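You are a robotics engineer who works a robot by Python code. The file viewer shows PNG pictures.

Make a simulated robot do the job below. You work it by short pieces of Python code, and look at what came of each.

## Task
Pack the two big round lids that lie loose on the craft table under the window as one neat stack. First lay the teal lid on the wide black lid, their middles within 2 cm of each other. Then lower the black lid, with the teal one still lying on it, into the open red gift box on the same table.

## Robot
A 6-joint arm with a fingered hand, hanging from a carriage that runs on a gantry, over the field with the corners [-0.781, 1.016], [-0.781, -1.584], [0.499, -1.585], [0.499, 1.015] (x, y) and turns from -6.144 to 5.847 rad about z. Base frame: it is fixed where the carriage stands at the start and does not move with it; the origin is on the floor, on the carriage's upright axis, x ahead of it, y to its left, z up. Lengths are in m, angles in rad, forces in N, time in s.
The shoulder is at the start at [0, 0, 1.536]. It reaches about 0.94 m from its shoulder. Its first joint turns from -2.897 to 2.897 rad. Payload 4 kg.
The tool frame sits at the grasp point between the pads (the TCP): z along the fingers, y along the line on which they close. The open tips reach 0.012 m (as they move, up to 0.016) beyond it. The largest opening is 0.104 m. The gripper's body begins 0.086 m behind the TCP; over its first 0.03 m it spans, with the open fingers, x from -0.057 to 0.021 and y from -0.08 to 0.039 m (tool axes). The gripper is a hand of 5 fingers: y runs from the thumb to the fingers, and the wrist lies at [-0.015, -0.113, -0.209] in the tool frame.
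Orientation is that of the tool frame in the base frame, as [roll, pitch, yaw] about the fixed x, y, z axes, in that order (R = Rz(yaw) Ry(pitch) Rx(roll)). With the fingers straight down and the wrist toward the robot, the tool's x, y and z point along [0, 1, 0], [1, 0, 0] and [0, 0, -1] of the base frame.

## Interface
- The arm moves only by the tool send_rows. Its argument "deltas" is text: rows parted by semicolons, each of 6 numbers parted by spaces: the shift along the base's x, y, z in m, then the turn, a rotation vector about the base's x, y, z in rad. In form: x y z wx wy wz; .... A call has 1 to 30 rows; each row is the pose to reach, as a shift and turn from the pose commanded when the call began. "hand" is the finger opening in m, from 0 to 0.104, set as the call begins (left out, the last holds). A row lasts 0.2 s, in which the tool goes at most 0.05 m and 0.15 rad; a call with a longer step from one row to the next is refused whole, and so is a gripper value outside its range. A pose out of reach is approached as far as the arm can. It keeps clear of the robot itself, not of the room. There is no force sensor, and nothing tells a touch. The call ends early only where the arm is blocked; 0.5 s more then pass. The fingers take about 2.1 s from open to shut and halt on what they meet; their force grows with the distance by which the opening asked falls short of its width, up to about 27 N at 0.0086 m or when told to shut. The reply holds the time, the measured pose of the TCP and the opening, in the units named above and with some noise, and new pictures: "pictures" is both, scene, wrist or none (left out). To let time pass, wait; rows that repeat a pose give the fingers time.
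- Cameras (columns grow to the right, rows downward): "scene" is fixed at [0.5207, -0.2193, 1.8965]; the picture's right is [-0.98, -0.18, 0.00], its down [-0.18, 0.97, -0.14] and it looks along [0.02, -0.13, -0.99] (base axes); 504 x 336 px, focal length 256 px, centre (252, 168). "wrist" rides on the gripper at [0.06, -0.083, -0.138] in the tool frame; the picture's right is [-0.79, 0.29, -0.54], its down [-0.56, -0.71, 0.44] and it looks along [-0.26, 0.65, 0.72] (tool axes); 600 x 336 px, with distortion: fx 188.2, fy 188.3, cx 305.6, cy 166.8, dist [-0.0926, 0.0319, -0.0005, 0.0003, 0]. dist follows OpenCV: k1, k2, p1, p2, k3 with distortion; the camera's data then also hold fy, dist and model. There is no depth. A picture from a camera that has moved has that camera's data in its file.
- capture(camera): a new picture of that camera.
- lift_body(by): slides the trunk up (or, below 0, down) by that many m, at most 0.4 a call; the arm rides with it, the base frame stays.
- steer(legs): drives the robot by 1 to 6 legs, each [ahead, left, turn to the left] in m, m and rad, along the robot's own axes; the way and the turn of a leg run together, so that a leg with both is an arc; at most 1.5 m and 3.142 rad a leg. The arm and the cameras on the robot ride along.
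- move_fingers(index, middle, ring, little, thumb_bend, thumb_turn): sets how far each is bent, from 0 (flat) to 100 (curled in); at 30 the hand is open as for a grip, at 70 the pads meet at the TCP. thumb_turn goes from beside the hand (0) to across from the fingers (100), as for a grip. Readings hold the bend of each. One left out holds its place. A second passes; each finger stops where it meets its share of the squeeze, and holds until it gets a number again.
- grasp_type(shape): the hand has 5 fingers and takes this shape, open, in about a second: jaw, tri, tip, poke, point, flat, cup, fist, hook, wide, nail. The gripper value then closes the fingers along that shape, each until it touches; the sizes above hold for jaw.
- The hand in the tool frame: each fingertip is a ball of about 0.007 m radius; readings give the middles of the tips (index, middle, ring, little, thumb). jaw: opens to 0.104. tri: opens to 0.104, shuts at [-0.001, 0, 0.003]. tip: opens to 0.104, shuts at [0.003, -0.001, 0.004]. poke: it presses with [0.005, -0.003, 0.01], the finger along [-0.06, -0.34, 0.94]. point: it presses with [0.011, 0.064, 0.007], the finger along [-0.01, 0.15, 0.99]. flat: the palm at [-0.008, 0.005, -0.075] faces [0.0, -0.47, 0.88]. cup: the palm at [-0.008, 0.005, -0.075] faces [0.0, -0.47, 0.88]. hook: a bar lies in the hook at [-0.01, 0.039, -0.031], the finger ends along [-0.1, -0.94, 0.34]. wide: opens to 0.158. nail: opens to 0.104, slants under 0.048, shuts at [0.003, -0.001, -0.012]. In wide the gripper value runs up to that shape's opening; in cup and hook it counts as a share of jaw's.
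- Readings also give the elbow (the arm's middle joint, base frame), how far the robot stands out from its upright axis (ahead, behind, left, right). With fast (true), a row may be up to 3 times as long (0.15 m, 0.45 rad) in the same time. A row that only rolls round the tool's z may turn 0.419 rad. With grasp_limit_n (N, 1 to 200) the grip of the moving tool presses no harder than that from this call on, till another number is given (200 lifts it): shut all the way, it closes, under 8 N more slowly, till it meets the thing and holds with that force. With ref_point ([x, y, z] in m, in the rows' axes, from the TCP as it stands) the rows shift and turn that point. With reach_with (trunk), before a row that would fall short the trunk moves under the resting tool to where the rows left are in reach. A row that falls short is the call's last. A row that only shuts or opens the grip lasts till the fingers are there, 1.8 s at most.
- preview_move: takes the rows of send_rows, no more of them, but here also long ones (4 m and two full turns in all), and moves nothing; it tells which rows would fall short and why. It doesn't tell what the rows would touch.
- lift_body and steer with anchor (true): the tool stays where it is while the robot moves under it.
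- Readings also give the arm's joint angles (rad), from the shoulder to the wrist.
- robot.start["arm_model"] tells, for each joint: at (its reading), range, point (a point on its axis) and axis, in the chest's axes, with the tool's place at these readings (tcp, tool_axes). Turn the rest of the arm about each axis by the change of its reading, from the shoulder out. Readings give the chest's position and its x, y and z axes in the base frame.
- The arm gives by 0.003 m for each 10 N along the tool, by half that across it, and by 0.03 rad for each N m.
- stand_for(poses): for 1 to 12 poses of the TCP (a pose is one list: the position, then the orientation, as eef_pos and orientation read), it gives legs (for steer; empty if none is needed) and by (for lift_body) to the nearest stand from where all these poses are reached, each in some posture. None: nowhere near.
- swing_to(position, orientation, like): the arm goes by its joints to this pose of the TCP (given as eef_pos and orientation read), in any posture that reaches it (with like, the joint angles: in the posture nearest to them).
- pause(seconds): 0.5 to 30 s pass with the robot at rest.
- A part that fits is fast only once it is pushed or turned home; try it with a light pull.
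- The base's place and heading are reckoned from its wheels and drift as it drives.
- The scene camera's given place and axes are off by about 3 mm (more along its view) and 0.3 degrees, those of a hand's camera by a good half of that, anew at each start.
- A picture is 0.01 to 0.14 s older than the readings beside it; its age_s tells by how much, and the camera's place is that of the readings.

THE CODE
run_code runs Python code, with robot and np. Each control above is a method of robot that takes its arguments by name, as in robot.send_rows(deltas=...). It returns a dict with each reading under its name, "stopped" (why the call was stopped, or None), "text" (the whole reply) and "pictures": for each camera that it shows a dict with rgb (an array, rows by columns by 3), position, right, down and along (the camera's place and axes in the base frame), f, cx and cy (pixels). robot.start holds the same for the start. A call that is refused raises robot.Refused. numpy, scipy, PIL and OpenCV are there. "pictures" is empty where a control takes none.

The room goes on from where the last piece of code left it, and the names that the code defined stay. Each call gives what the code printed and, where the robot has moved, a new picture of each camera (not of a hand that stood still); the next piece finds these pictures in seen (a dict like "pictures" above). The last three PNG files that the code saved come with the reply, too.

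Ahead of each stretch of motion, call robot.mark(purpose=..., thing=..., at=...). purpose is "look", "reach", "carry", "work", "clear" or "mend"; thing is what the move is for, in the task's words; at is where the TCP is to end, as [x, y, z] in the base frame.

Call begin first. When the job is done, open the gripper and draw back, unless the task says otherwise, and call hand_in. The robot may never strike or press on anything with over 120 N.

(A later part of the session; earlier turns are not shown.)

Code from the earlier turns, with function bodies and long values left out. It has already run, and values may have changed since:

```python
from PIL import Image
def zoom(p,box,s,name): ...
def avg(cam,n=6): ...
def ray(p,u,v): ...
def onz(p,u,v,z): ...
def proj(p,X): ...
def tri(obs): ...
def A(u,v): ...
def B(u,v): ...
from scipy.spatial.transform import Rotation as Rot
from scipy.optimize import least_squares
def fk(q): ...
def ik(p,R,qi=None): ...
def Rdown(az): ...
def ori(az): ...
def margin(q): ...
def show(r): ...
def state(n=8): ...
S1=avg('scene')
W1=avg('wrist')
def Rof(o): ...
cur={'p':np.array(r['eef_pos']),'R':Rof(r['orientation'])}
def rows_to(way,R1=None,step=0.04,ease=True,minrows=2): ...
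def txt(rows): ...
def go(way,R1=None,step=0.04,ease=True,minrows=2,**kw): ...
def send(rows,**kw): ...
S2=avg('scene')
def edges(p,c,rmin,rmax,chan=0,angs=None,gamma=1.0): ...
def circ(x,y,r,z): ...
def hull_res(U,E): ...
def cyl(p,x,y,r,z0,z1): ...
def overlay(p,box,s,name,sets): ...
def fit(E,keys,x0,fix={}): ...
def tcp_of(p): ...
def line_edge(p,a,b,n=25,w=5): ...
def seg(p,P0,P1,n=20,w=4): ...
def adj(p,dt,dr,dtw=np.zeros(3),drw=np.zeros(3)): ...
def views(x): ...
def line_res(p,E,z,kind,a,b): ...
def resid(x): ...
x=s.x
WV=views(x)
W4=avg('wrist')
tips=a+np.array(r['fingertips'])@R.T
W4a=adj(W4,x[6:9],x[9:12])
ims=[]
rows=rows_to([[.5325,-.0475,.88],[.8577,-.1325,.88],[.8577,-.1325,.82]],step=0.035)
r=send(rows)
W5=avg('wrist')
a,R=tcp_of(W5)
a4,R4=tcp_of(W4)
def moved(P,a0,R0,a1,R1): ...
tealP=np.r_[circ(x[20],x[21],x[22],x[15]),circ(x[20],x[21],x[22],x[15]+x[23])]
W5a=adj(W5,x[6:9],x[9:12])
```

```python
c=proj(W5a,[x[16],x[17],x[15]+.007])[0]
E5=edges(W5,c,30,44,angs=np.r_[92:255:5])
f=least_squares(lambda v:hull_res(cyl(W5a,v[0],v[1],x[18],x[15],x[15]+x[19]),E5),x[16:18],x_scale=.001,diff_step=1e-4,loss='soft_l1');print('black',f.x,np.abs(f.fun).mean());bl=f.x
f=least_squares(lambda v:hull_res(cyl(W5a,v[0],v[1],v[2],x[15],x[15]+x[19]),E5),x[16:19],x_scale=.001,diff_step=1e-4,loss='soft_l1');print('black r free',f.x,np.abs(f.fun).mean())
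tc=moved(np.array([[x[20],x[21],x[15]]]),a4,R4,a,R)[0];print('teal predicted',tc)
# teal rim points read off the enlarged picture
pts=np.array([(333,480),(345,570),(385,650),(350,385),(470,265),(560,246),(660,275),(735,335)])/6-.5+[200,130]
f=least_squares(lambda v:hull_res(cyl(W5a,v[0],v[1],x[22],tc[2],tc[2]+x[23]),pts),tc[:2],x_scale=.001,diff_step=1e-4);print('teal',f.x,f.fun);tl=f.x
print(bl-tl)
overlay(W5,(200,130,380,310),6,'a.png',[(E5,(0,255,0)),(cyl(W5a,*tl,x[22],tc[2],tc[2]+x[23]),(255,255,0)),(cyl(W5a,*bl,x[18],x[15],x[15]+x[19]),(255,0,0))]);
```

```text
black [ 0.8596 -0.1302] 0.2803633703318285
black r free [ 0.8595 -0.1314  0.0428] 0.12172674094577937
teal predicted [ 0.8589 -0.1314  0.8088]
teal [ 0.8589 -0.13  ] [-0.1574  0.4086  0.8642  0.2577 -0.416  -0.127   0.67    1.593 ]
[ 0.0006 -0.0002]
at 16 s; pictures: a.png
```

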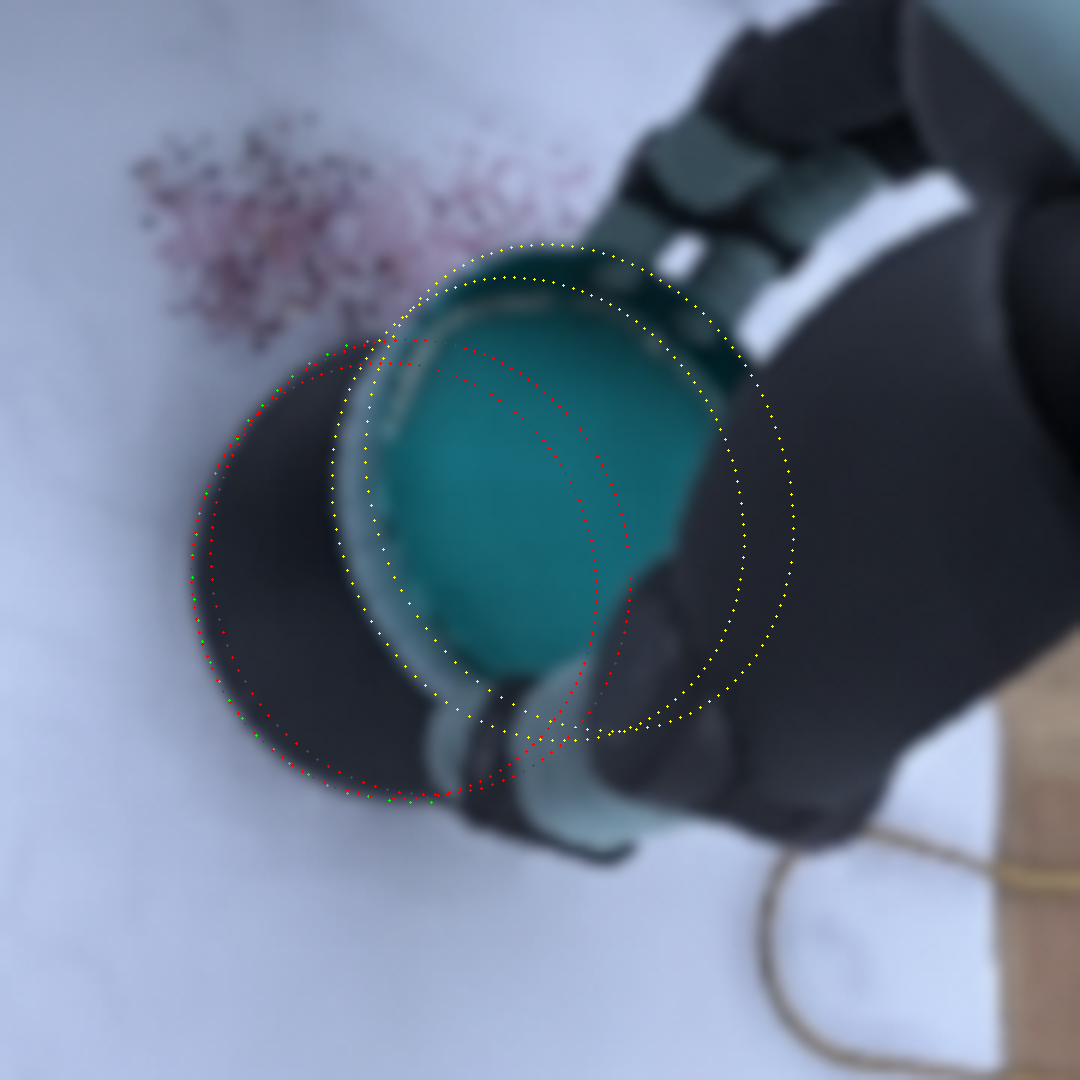

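```python
r=go([[.8582,-.1325,.7757]],step=0.015);show(r)
W6=avg('wrist',3)
robot.mark(purpose='clear',thing='teal lid',at=[.859,-.1315,.777])
r=send(np.zeros((1,6)),hand=0.100);show(r)
W7=avg('wrist');W7a=adj(W7,x[6:9],x[9:12]);a,R=tcp_of(W7);print(a,tcp_of(W6)[0])
z0=x[15]
ims=[overlay(p,(220,140,360,310),5,None,[(cyl(adj(p,x[6:9],x[9:12]),*bl,x[22],z0+x[19],z0+x[19]+x[23]),(255,255,0)),(cyl(adj(p,x[6:9],x[9:12]),*bl,x[18],z0,z0+x[19]),(255,0,0))]) for p in (W6,W7)]
Image.fromarray(np.hstack(ims)).save('a.png')
zoom(W7,(220,140,360,310),6,'b.png')
```

```text
stopped None
time 16.7
eef_pos [0.8611, -0.1328, 0.7779]
orientation [-3.14, -0.001, 0.844]
grip_width 0.0675
bend [45.0, 45.0, 100.0, 100.0, 44.0, 99.0]
fingertips [[0.009, 0.039, 0.0036], [-0.0102, 0.0402, 0.0037], [-0.0279, -0.004, -0.0654], [-0.0429, -0.008, -0.0702], [-0.0007, -0.0415, 0.0029]]
joint angles [0.38, 0.318, 0.0, 0.979, 0.258, -0.665, 0.117]
robot x, y, heading [0.3565, 0.1238, -0.0]
chest position [0.3546, 0.1207, 1.4561]
stopped None
time 18.3
eef_pos [0.8602, -0.1328, 0.7766]
orientation [-3.14, -0.001, 0.844]
grip_width 0.1016
bend [32.0, 30.0, 95.0, 96.0, 31.0, 98.0]
fingertips [[0.0115, 0.0561, 0.0033], [-0.01, 0.0598, 0.0031], [-0.0265, -0.0064, -0.0569], [-0.0421, -0.0097, -0.0622], [-0.0002, -0.0578, 0.0024]]
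joint angles [0.38, 0.318, 0.0, 0.974, 0.258, -0.66, 0.117]
robot x, y, heading [0.3565, 0.1238, -0.0]
chest position [0.3544, 0.1208, 1.4559]
[ 0.8579 -0.1318  0.7761] [ 0.8587 -0.1327  0.7782]
at 18 s; pictures: scene, wrist, a.png, b.png
```

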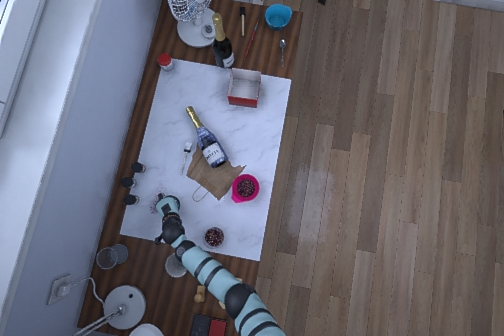

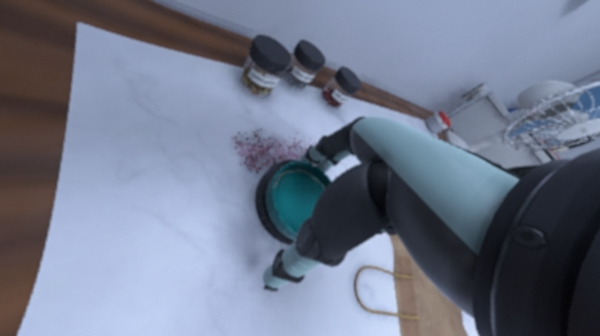

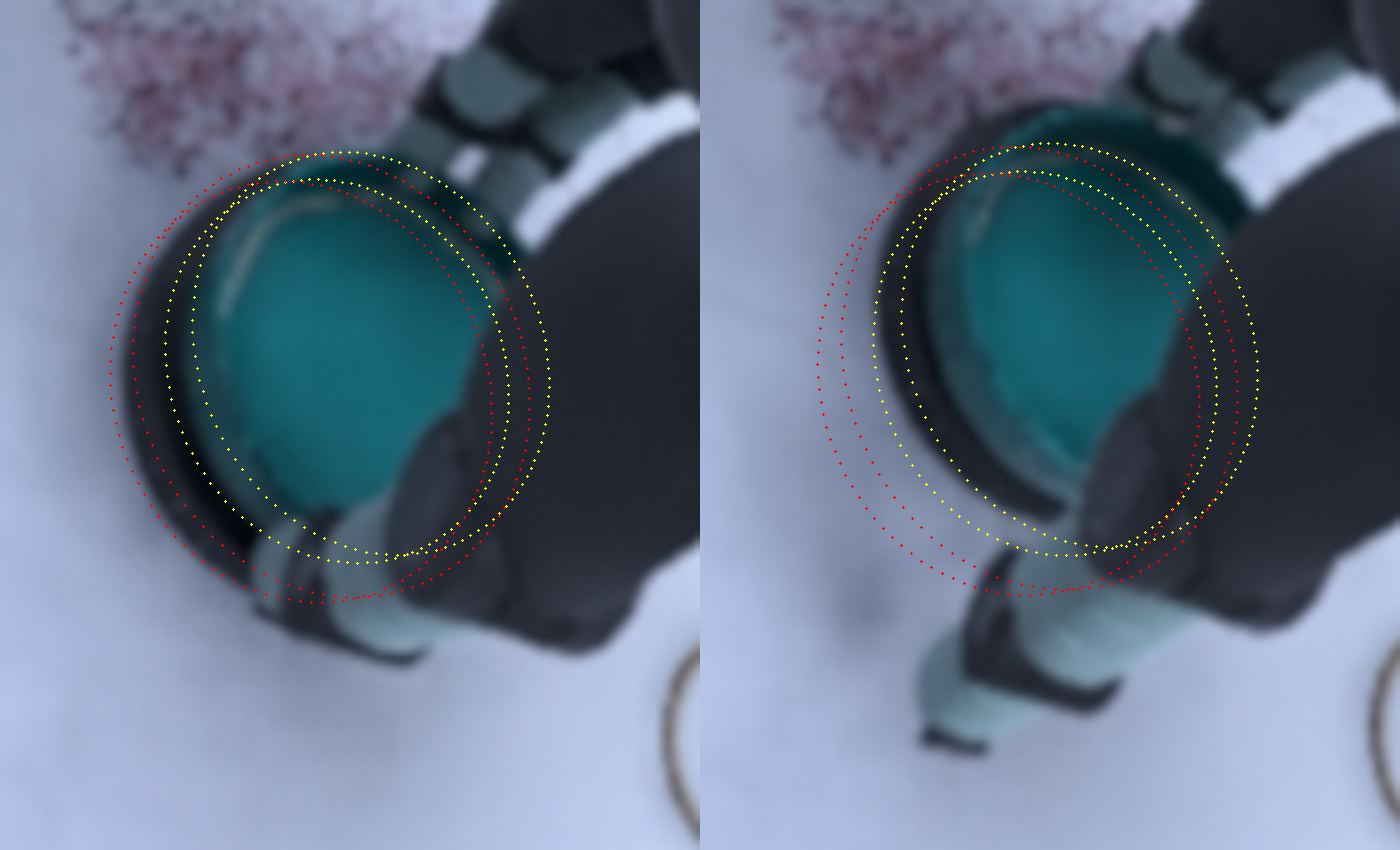

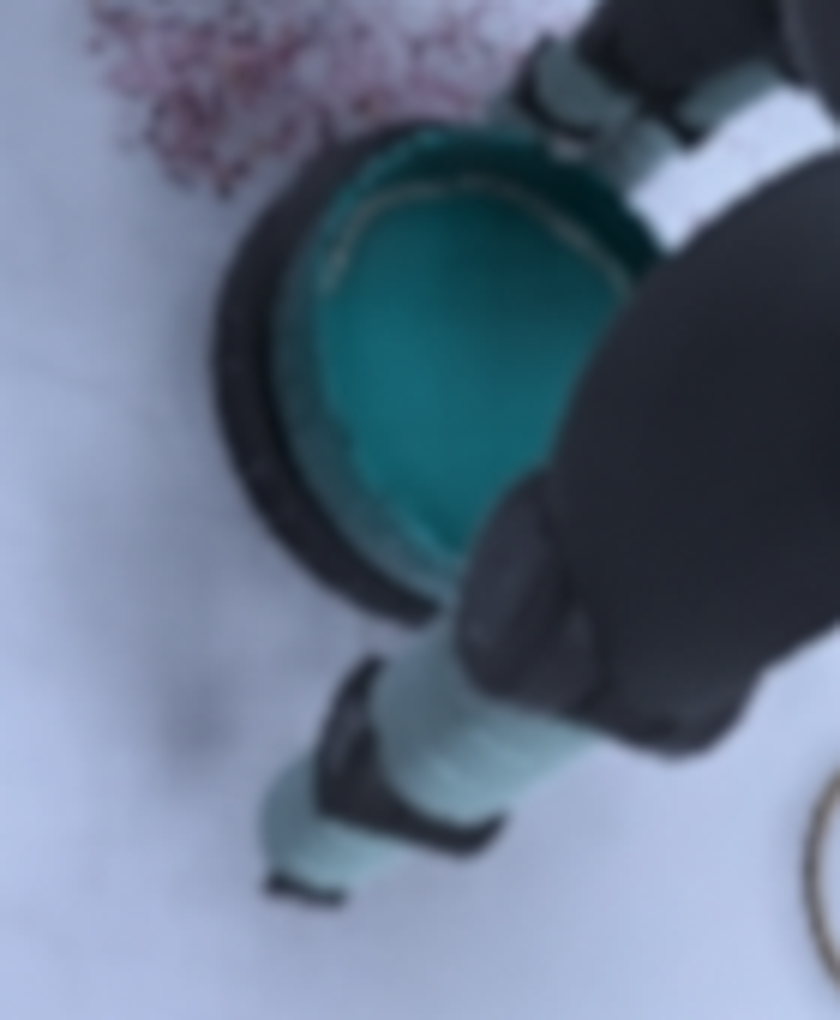

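```python
cu=np.array([298.,203.])
E7=edges(W7,cu,34,50,angs=np.r_[105:235:5])
def fitc(p,E,r,za,zb,v0):
    f=least_squares(lambda v:hull_res(cyl(p,v[0],v[1],r,za,zb),E),v0,x_scale=.001,diff_step=1e-4,loss='soft_l1');return f.x,np.abs(f.fun).mean()
bl7,e=fitc(W7a,E7,.0424,z0,z0+x[19],bl);print('black',bl7,e)
pts=np.array([(272,370),(285,440),(330,520),(400,575),(295,260),(350,175),(420,130),(490,128),(570,160),(630,205),(660,250)])/6-.5+[220,140]
tl7,e=fitc(W7a,pts,x[22],z0+x[19],z0+x[19]+x[23],bl);print('teal',tl7,e, tl7-bl7)
tips=a+np.array(r['fingertips'])@R.T;print(tips,np.linalg.norm(tips[:,:2]-bl7,axis=1),np.linalg.norm(tips[:,:2]-tl7,axis=1))
print('in tool',(np.r_[bl7,0]-a)@R,(np.r_[tl7,0]-a)@R)
overlay(W7,(220,140,360,310),6,'a.png',[(E7,(0,255,0)),(proj(W7a,tips),(0,255,0)),(cyl(W7a,*tl7,x[22],z0+x[19],z0+x[19]+x[23]),(255,255,0)),(cyl(W7a,*bl7,.0424,z0,z0+x[19]),(255,0,0))]);
S7=avg('scene');zoom(S7,(140,180,205,245),14,'b.png')
p=dict(W7);p['rgb']=255*(W7['rgb']/255)**.55;zoom(p,(245,140,345,255),9,'c.png')
```

```text
black [ 0.8683 -0.1438] 0.1299325627485423
teal [ 0.8668 -0.1414] 0.8140697460411404 [-0.0014  0.0024]
[[ 0.9075 -0.1605  0.7728]
 [ 0.896  -0.179   0.773 ]
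 [ 0.8356 -0.1473  0.8331]
 [ 0.8227 -0.1568  0.8384]
 [ 0.8146 -0.0935  0.7738]] [0.0426 0.0448 0.0329 0.0473 0.0735] [0.0449 0.0475 0.0318 0.0467 0.0709]
in tool [-0.0017  0.0159  0.7763] [-0.0008  0.0132  0.7763]
at 18 s; pictures: a.png, b.png, c.png
```

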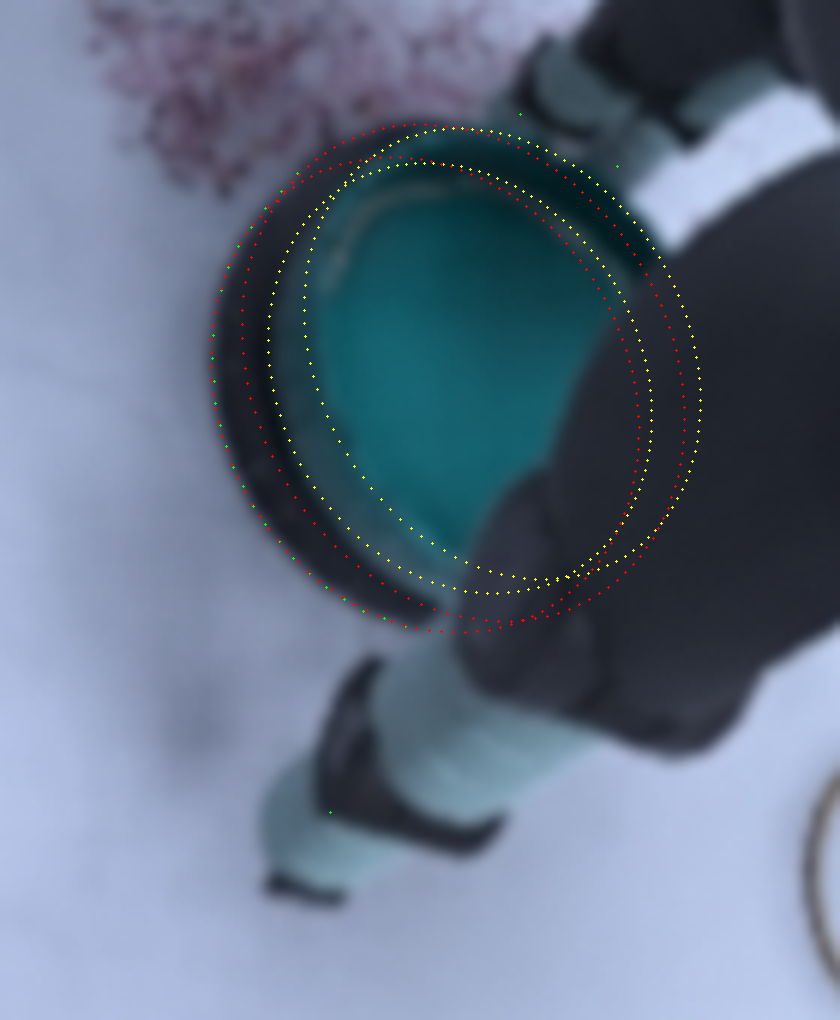

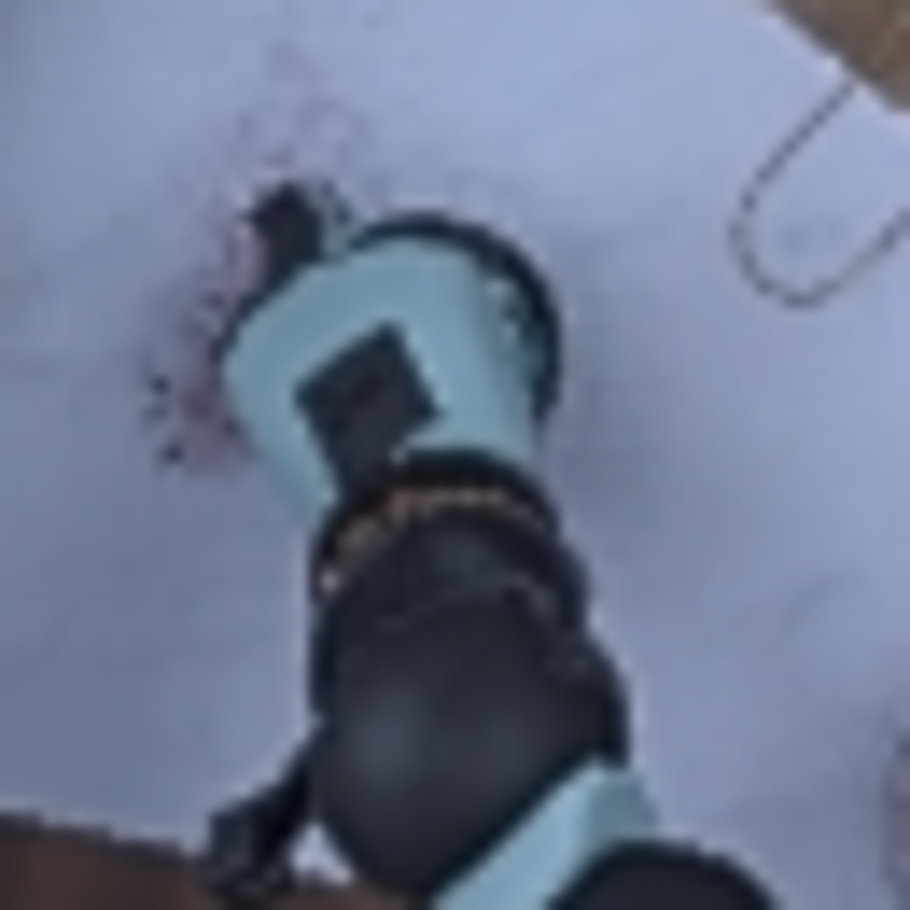

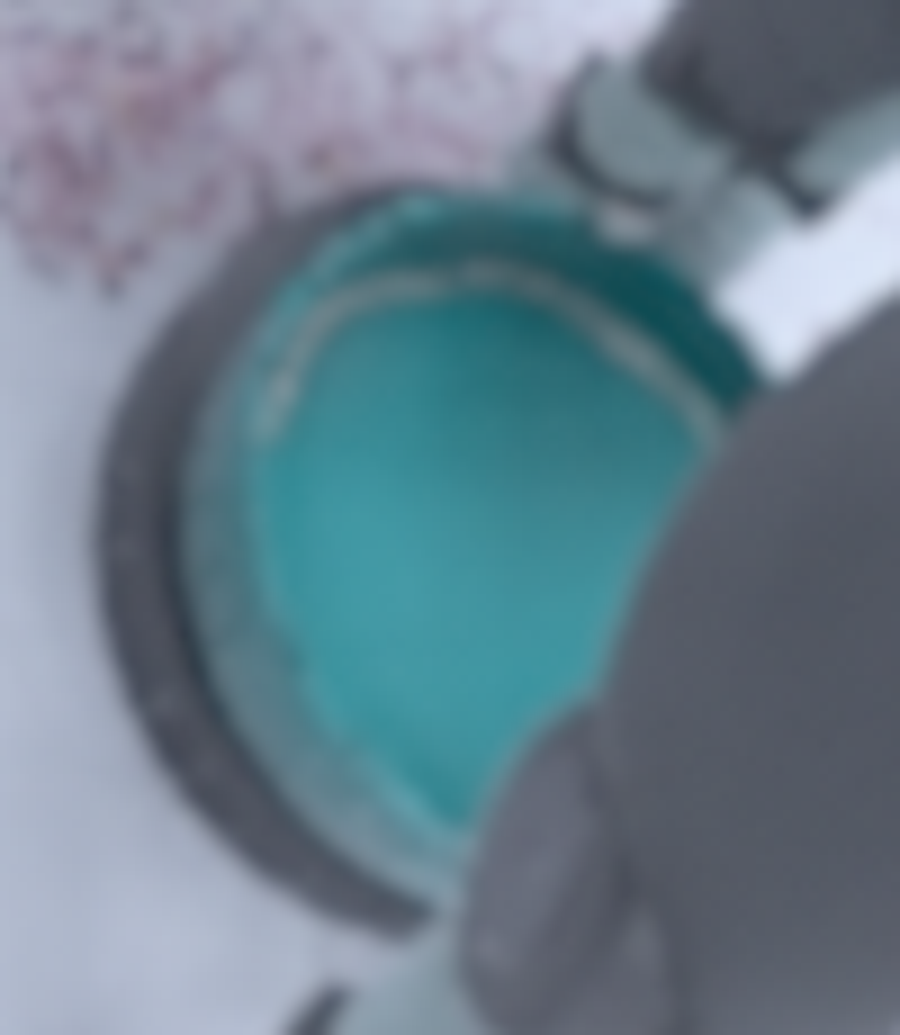

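```python
robot.mark(purpose='reach',thing='black lid',at=[.8686,-.1442,.764])
d=np.array([.8686,-.1442,0])-np.r_[cur['p'][:2],0];dz=.7633-cur['p'][2]
rows=np.array([np.r_[d*k+[0,0,h],0,0,0] for k,h in [(0,.004),(.45,.005),(.9,.003),(1,-.003),(1,-.009),(1,dz)]])
r=send(rows);show(r)
W8=avg('wrist');W8a=adj(W8,x[6:9],x[9:12]);a,R=tcp_of(W8);print(a)
c=proj(W8a,[*bl7,z0+.007])[0]
E8=edges(W8,c,36,56,angs=np.r_[125:235:5])
bl8,e=fitc(W8a,E8,.0424,z0,z0+.014,bl7);print('black',bl8,e,(np.r_[bl8,0]-a)@R)
tips=a+np.array(r['fingertips'])@R.T
p=dict(W8);p['rgb']=255*(W8['rgb']/255)**.7
overlay(p,(220,140,360,310),6,'a.png',[(E8,(0,255,0)),(proj(W8a,tips),(0,255,0)),(cyl(W8a,*tl7,x[22],z0+.014,z0+.014+x[23]),(255,255,0)),(cyl(W8a,*bl8,.0424,z0,z0+.014),(255,0,0))]);
```

```text
stopped None
time 19.8
eef_pos [0.8696, -0.1459, 0.7646]
orientation [-3.138, -0.001, 0.844]
grip_width 0.1004
bend [32.0, 31.0, 95.0, 96.0, 31.0, 98.0]
fingertips [[0.0115, 0.0561, 0.0033], [-0.0101, 0.0579, 0.0036], [-0.0265, -0.0064, -0.0569], [-0.0421, -0.0097, -0.0622], [-0.0002, -0.0578, 0.0024]]
joint angles [0.4, 0.391, 0.0, 0.819, 0.23, -0.581, 0.134]
robot x, y, heading [0.3565, 0.1238, -0.0]
chest position [0.3544, 0.1208, 1.4559]
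[ 0.8692 -0.1437  0.7653]
black [ 0.8692 -0.1444] 0.17709525771342124 [-0.0008 -0.0006  0.7654]
at 20 s; pictures: scene, wrist, a.png
```

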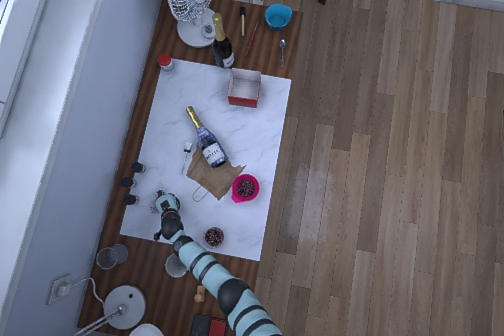

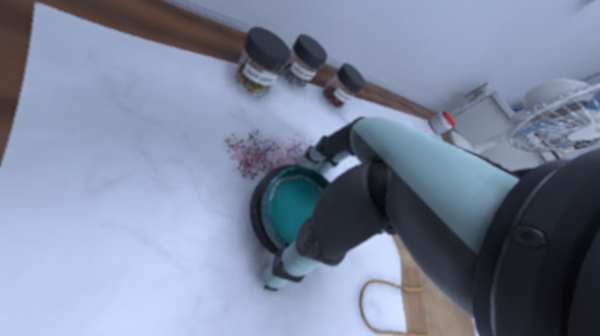

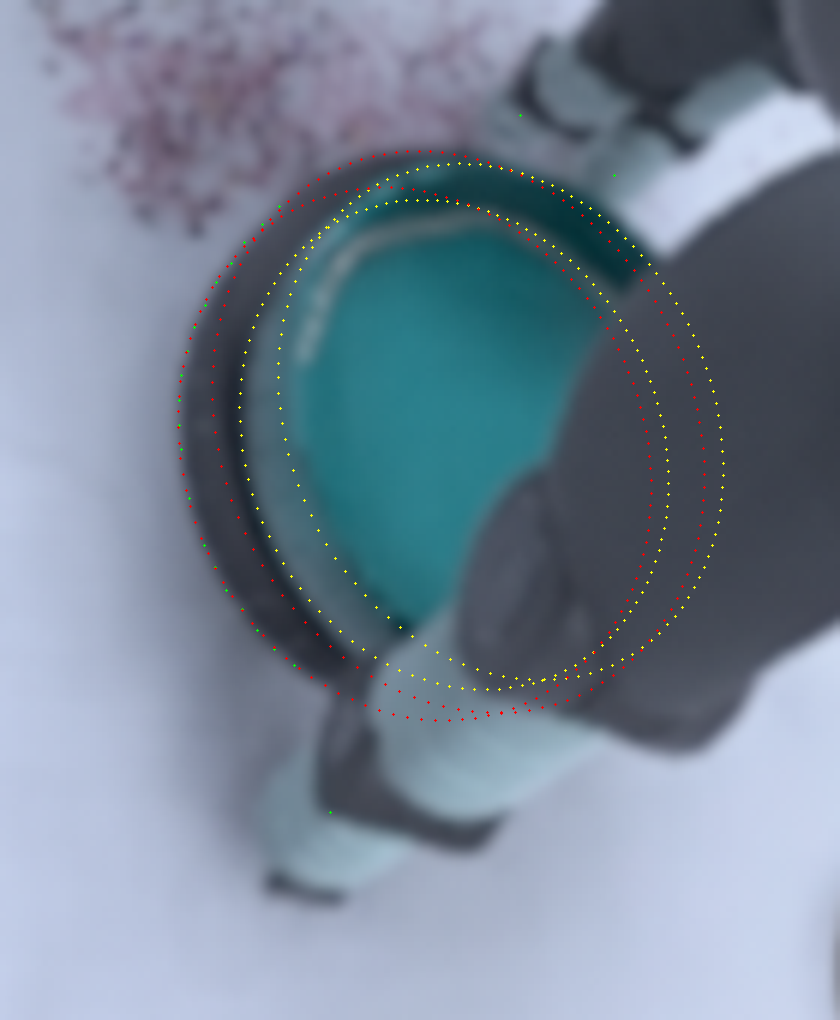

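```python
r=send(np.zeros((1,6)),hand=0.0,grasp_limit_n=10);show(r)
W9=avg('wrist');W9a=adj(W9,x[6:9],x[9:12]);a9,R9=tcp_of(W9);print(a9)
c=proj(W9a,[*bl8,z0+.007])[0]
E9=edges(W9,c,36,56,angs=np.r_[125:235:5])
bl9,e=fitc(W9a,E9,.0424,z0,z0+.014,bl7);print('black',bl9,e,(np.r_[bl9,0]-a9)@R9)
tips=a9+np.array(r['fingertips'])@R9.T;print(tips,np.linalg.norm(tips[:,:2]-bl9,axis=1))
p=dict(W9);p['rgb']=255*(W9['rgb']/255)**.7
overlay(p,(220,140,360,310),6,'a.png',[(E9,(0,255,0)),(proj(W9a,tips),(0,255,0)),(cyl(W9a,*bl9,x[22],z0+.014,z0+.014+x[23]),(255,255,0)),(cyl(W9a,*bl9,.0424,z0,z0+.014),(255,0,0))]);
```

```text
stopped None
time 21.5
eef_pos [0.8699, -0.1459, 0.765]
orientation [-3.14, -0.001, 0.844]
grip_width 0.0798
bend [42.0, 41.0, 95.0, 96.0, 37.0, 99.0]
fingertips [[0.0108, 0.0438, 0.0043], [-0.0096, 0.0452, 0.0047], [-0.0265, -0.0064, -0.0569], [-0.0421, -0.0097, -0.0622], [-0.0002, -0.051, 0.003]]
joint angles [0.4, 0.391, 0.0, 0.82, 0.23, -0.581, 0.134]
robot x, y, heading [0.3565, 0.1238, -0.0]
chest position [0.3544, 0.1208, 1.456]
[ 0.8692 -0.1437  0.7654]
black [ 0.8663 -0.1436] 0.17646358089718073 [-0.002  -0.0032  0.7655]
[[ 0.9091 -0.1648  0.7612]
 [ 0.8966 -0.181   0.7607]
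 [ 0.8467 -0.1592  0.8223]
 [ 0.8339 -0.1687  0.8276]
 [ 0.831  -0.11    0.7623]] [0.0478 0.0481 0.0251 0.041  0.0487]
at 22 s; pictures: scene, wrist, a.png
```

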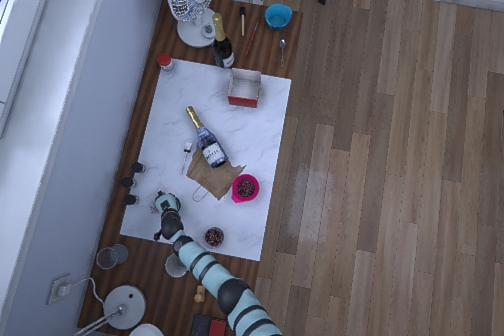

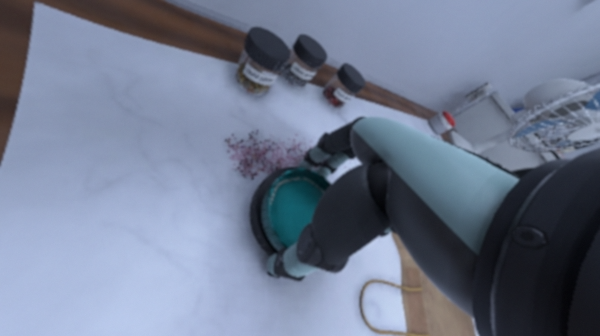

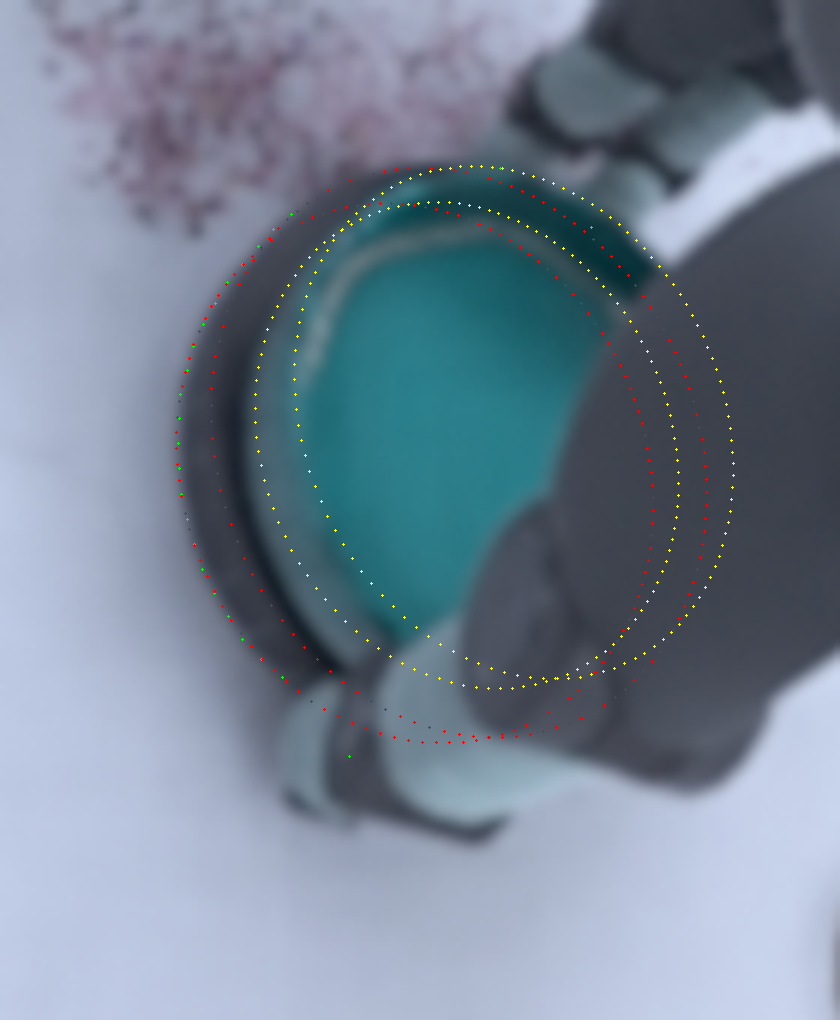

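```python
robot.mark(purpose='carry',thing='black lid with the teal lid on it',at=[.645,-.722,.768])
r=go([cur['p']+[0,0,.03]],step=0.01);show(r)
W10=avg('wrist');W10a=adj(W10,x[6:9],x[9:12]);a,R=tcp_of(W10);print(a)
blackP=np.r_[circ(*bl9,.0424,z0),circ(*bl9,.0424,z0+.014)];tealP=np.r_[circ(*bl9,x[22],z0+.014),circ(*bl9,x[22],z0+.027)]
p=dict(W10);p['rgb']=255*(W10['rgb']/255)**.7
overlay(p,(220,140,360,310),6,'a.png',[(proj(W10a,moved(tealP,a9,R9,a,R)),(255,255,0)),(proj(W10a,moved(blackP,a9,R9,a,R)),(255,0,0))]);
Sa=WV['S']
top=np.array([B(*q) for q in [(270,730),(635,775),(675,438),(322,395)]]);bot=np.array([B(292,830),B(622,873)])
def boxP(v,z):
    c,s_=np.cos(v[2]),np.sin(v[2]);h=v[3]/2
    return np.array([[v[0]+c*i*h-s_*j*h,v[1]+s_*i*h+c*j*h,z] for i,j in [(1,1),(-1,1),(-1,-1),(1,-1)]])
f=least_squares(lambda v:np.r_[(proj(Sa,boxP(v,v[4]))-top).ravel(),(proj(Sa,boxP(v,z0))[:2]-bot).ravel()],[.65,-.725,.05,.13,.84],x_scale=.001);bx=f.x;print(bx,f.fun)
def wire(v):
    T=boxP(v,v[4]);Bo=boxP(v,z0);t=np.linspace(0,1,25)[:,None]
    return np.vstack([a_+(b_-a_)*t for i in range(4) for a_,b_ in ((T[i],T[(i+1)%4]),(Bo[i],Bo[(i+1)%4]),(T[i],Bo[i]))])
overlay(W1,(340,210,460,320),8,'b.png',[(proj(WV['W1'],wire(bx)),(0,255,0))])
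overlay(W4,(400,80,520,180),8,'c.png',[(proj(W4a,wire(bx)),(0,255,0))]);
```

```text
stopped None
time 23.4
eef_pos [0.8695, -0.1424, 0.7929]
orientation [-3.14, -0.001, 0.844]
grip_width 0.0765
bend [43.0, 41.0, 100.0, 100.0, 39.0, 99.0]
fingertips [[0.0085, 0.0425, 0.0044], [-0.0096, 0.0452, 0.0047], [-0.0278, -0.0051, -0.0649], [-0.0432, -0.0079, -0.0702], [-0.0006, -0.0488, 0.003]]
joint angles [0.394, 0.339, 0.0, 0.998, 0.257, -0.703, 0.098]
robot x, y, heading [0.3565, 0.1238, -0.0]
chest position [0.3544, 0.1208, 1.4559]
[ 0.8675 -0.1426  0.7929]
[ 0.6416 -0.7177  0.0543  0.13    0.8442] [ 0.0875  0.0637 -0.3698  0.0764  0.0417 -0.0276 -0.0405 -0.108   0.0836
  0.0471  0.2214 -0.0543]
at 23 s; pictures: scene, wrist, a.png, b.png, c.png
```

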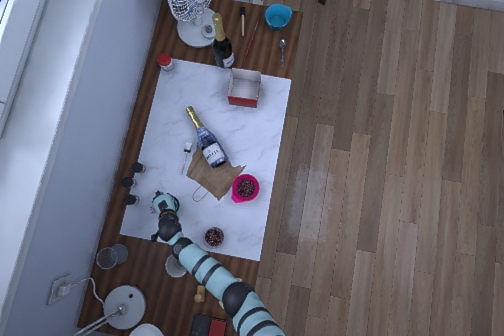

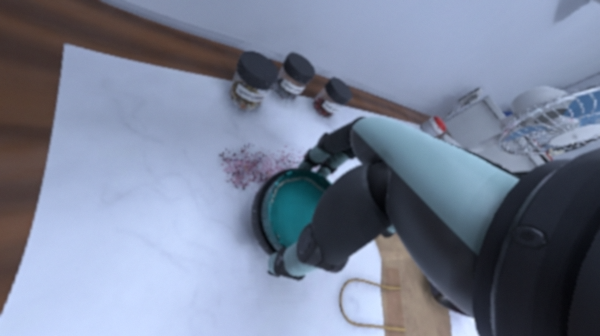

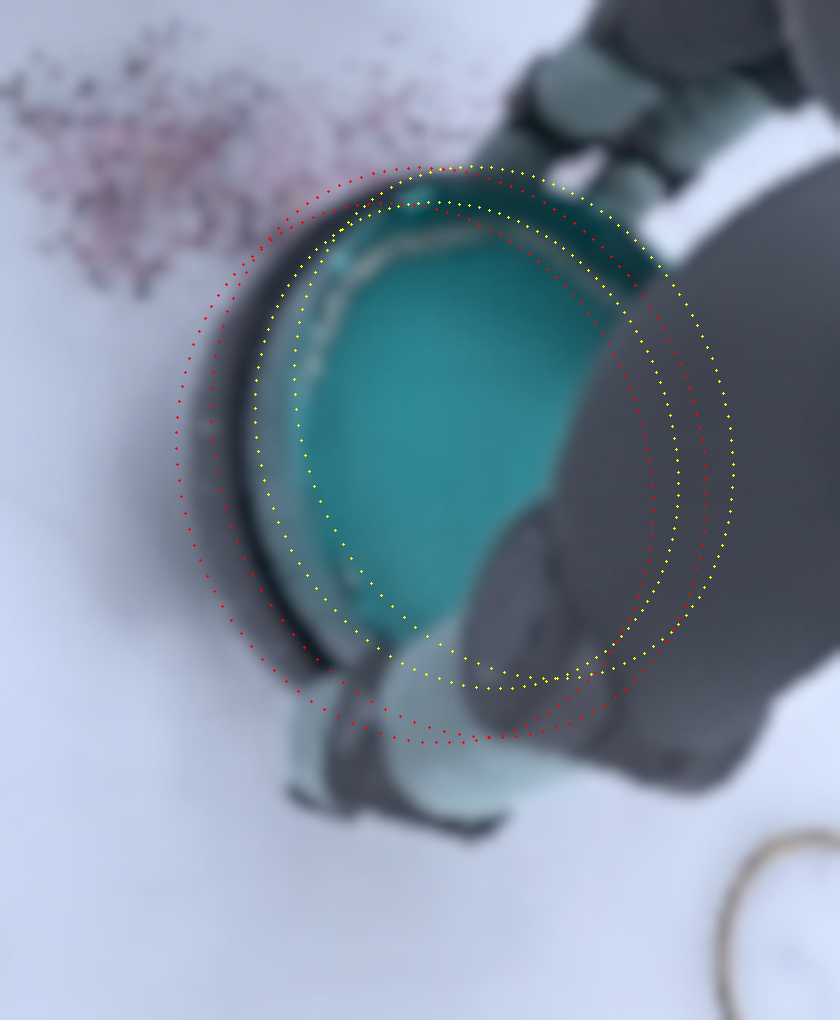

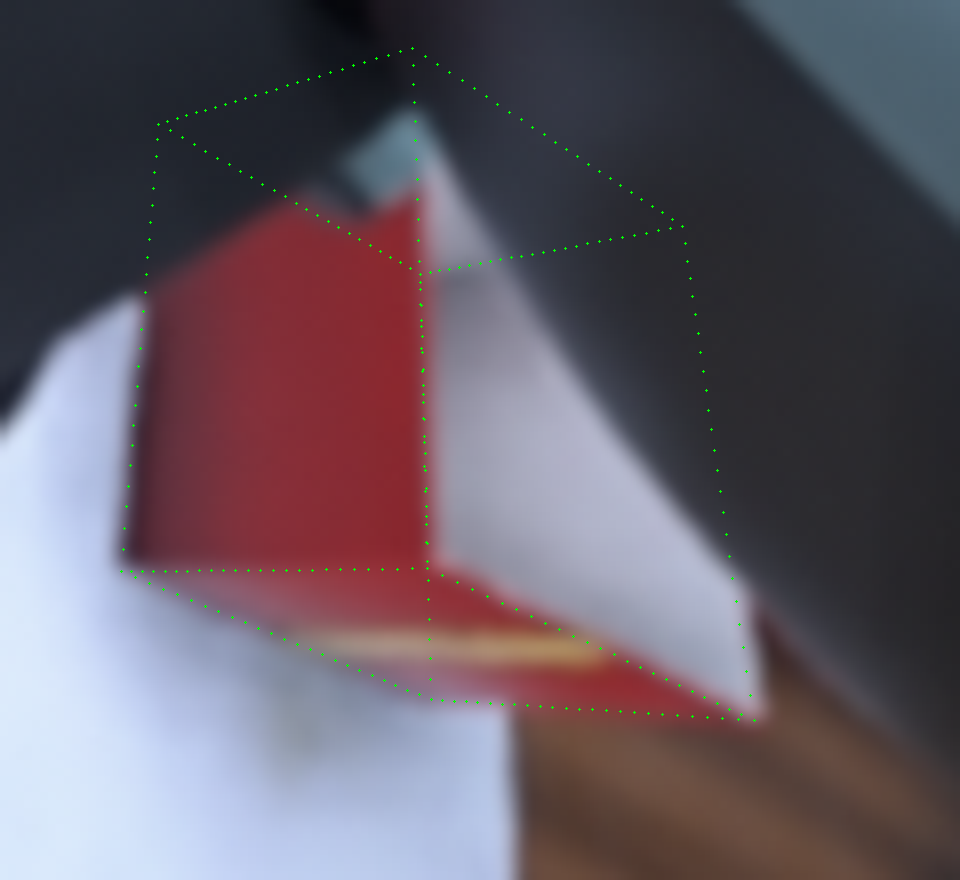

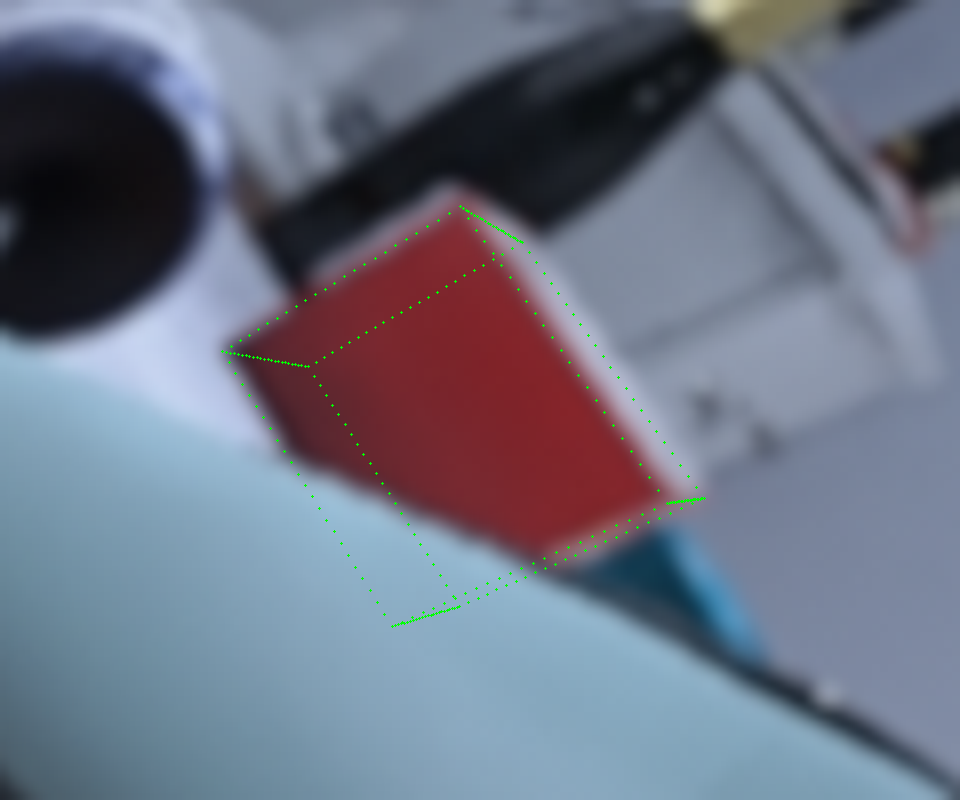

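```python
a1,R1=tcp_of(W1);S1a=dict(Sa);S1a['rgb']=S1['rgb']
def Cc(u,v): return (200+u/8-.5,110+v/8-.5)
for n,q,tz in [('palm',(350,265),-.075),('palm',(355,238),-.075),('palm',(383,205),-.08),('palm',(405,193),-.085),('palm idx',(352,362),-.075),('mid pip',(270,295),-.03),('mid pip',(277,272),-.03),('idx',(278,355),-.02),('idx',(295,376),-.02),('thumb',(563,385),0),('thumb',(545,398),0),('thumb',(470,388),-.06)]:
    P=onz(S1a,*Cc(*q),a1[2]-tz);print(n,(P-a1)@R1)
tp1=np.array([[0.0109,0.0584,0.0026],[-0.0099,0.0589,0.0033],[0.0001,-0.0588,0.0026]])
overlay(S1a,(225,122,295,180),14,'a.png',[(proj(S1a,a1+tp1@R1.T),(255,0,0))])
S10=avg('scene');zoom(S10,(140,180,205,245),14,'b.png')
zoom(S2,(215,215,285,300),12,'c.png')
```

```text
palm [-0.0205  0.0364 -0.075 ]
palm [-0.0329  0.0365 -0.075 ]
palm [-0.0485  0.0269 -0.08  ]
palm [-0.0543  0.0181 -0.085 ]
palm idx [ 0.0219  0.0273 -0.075 ]
mid pip [-0.01    0.0732 -0.0299]
mid pip [-0.0212  0.0722 -0.0299]
idx [ 0.0152  0.0651 -0.02  ]
idx [ 0.0234  0.0555 -0.02  ]
thumb [ 0.0007 -0.0683 -0.0001]
thumb [ 0.0085 -0.0611 -0.    ]
thumb [ 0.021  -0.0254 -0.06  ]
at 23 s; pictures: a.png, b.png, c.png
```

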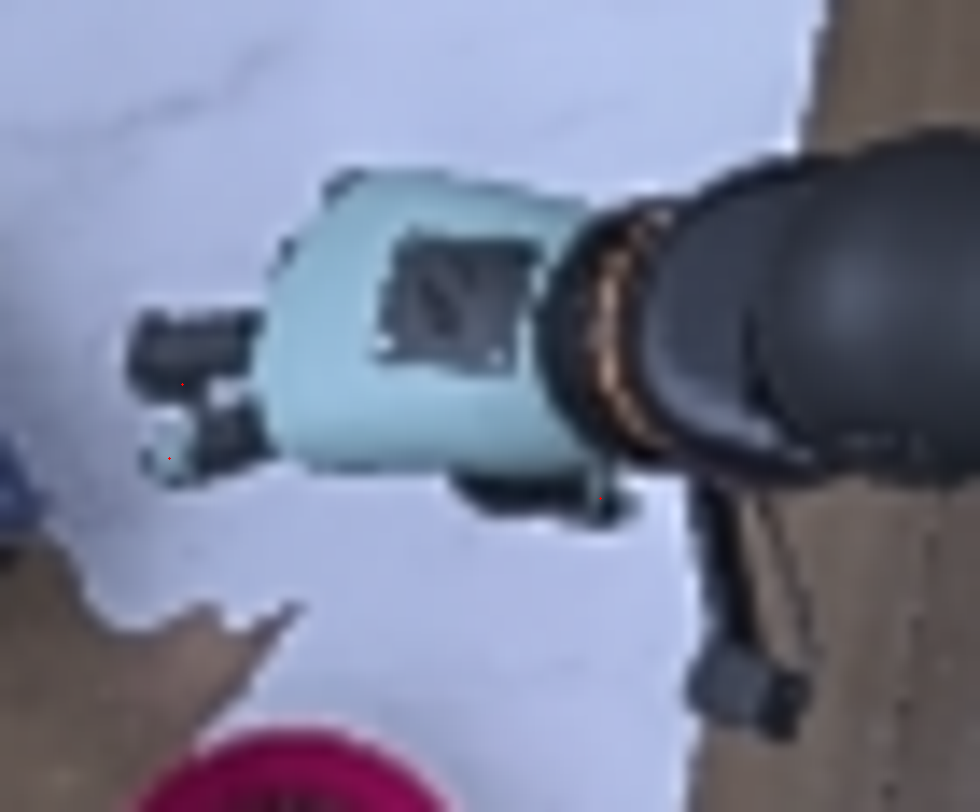

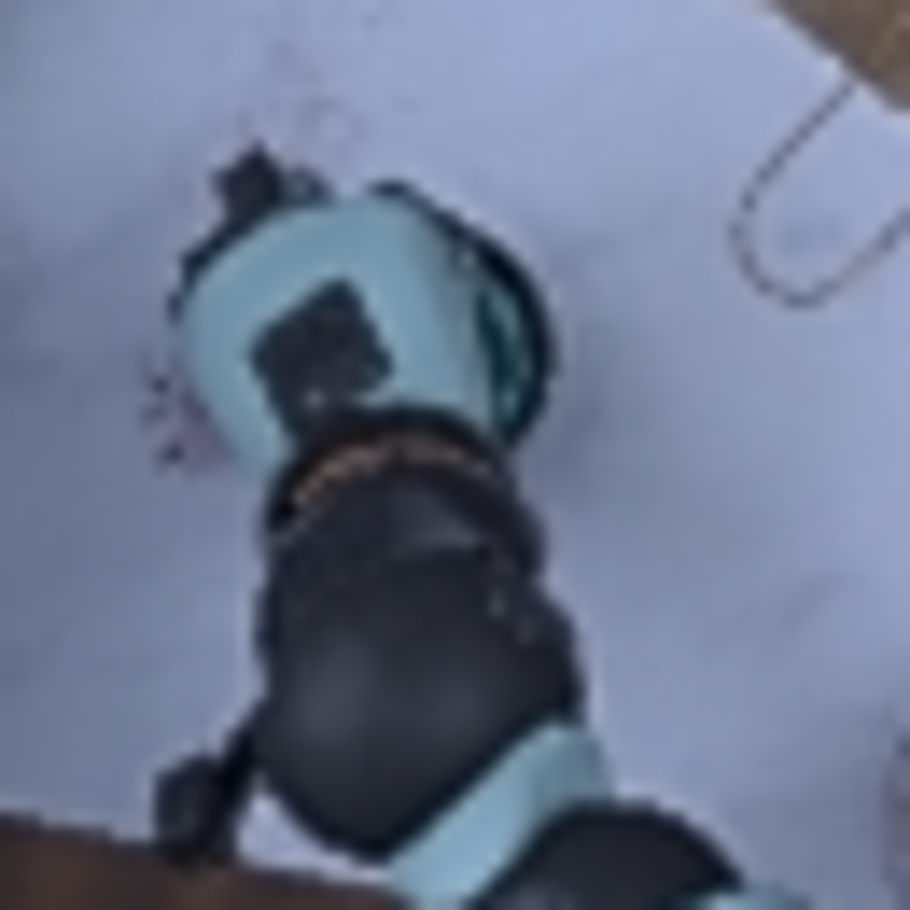

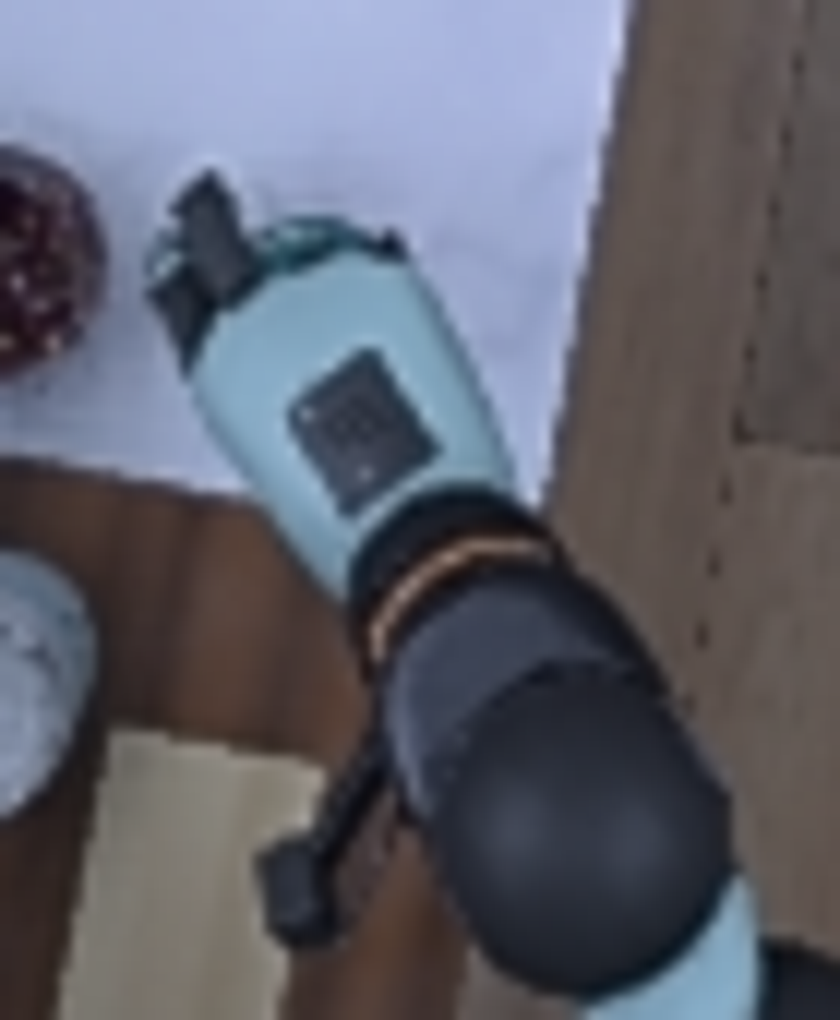

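```python
r=go([[cur['p'][0],cur['p'][1],.885]],step=0.025);show(r)
W11=avg('wrist',3)
if r['stopped'] is None and r['grip_width']>0.073:
    base_before=np.array(r['robot x, y, heading']);p_before=tcp_of(W11)[0]
    r=robot.steer(legs=[[-.2322,-.5685,0]]);show(r)
W12=avg('wrist');S12=avg('scene');W12a=adj(W12,x[6:9],x[9:12]);a,R=tcp_of(W12);print(a,Rot.from_matrix(R).as_euler('xyz'),tcp_of(W11)[0])
p=dict(W12);p['rgb']=255*(W12['rgb']/255)**.7
overlay(p,(160,90,400,336),5,'a.png',[(proj(W12a,moved(tealP,a9,R9,a,R)),(255,255,0)),(proj(W12a,moved(blackP,a9,R9,a,R)),(255,0,0)),(proj(W12a,wire(bx)),(0,255,0))]);
zoom(S12,(205,35,305,135),10,'b.png')
```

```text
stopped None
time 24.9
eef_pos [0.869, -0.1439, 0.8875]
orientation [-3.14, -0.001, 0.844]
grip_width 0.078
bend [43.0, 41.0, 100.0, 100.0, 39.0, 99.0]
fingertips [[0.0094, 0.042, 0.0042], [-0.0096, 0.0452, 0.0047], [-0.0271, -0.0036, -0.0656], [-0.0436, -0.0067, -0.0702], [-0.001, -0.0486, 0.0039]]
joint angles [0.37, 0.291, 0.0, 1.367, 0.398, -1.009, -0.056]
robot x, y, heading [0.3565, 0.1238, -0.0]
chest position [0.3545, 0.1208, 1.4559]
stopped None
time 28.3
eef_pos [0.6462, -0.6838, 0.8883]
orientation [-3.14, 0.001, 0.86]
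grip_width 0.0779
bend [43.0, 41.0, 100.0, 100.0, 39.0, 99.0]
fingertips [[0.0094, 0.042, 0.0042], [-0.0096, 0.0452, 0.0047], [-0.0271, -0.0036, -0.0656], [-0.0436, -0.0067, -0.0702], [0.0006, -0.049, 0.0029]]
joint angles [0.372, 0.293, 0.0, 1.365, 0.398, -1.007, -0.056]
robot x, y, heading [0.1273, -0.431, 0.01]
chest position [0.1268, -0.4321, 1.4553]
[ 0.6453 -0.6841  0.8874] [-3.1414 -0.0019  0.8624] [ 0.8688 -0.1417  0.8869]
at 28 s; pictures: scene, wrist, a.png, b.png
```

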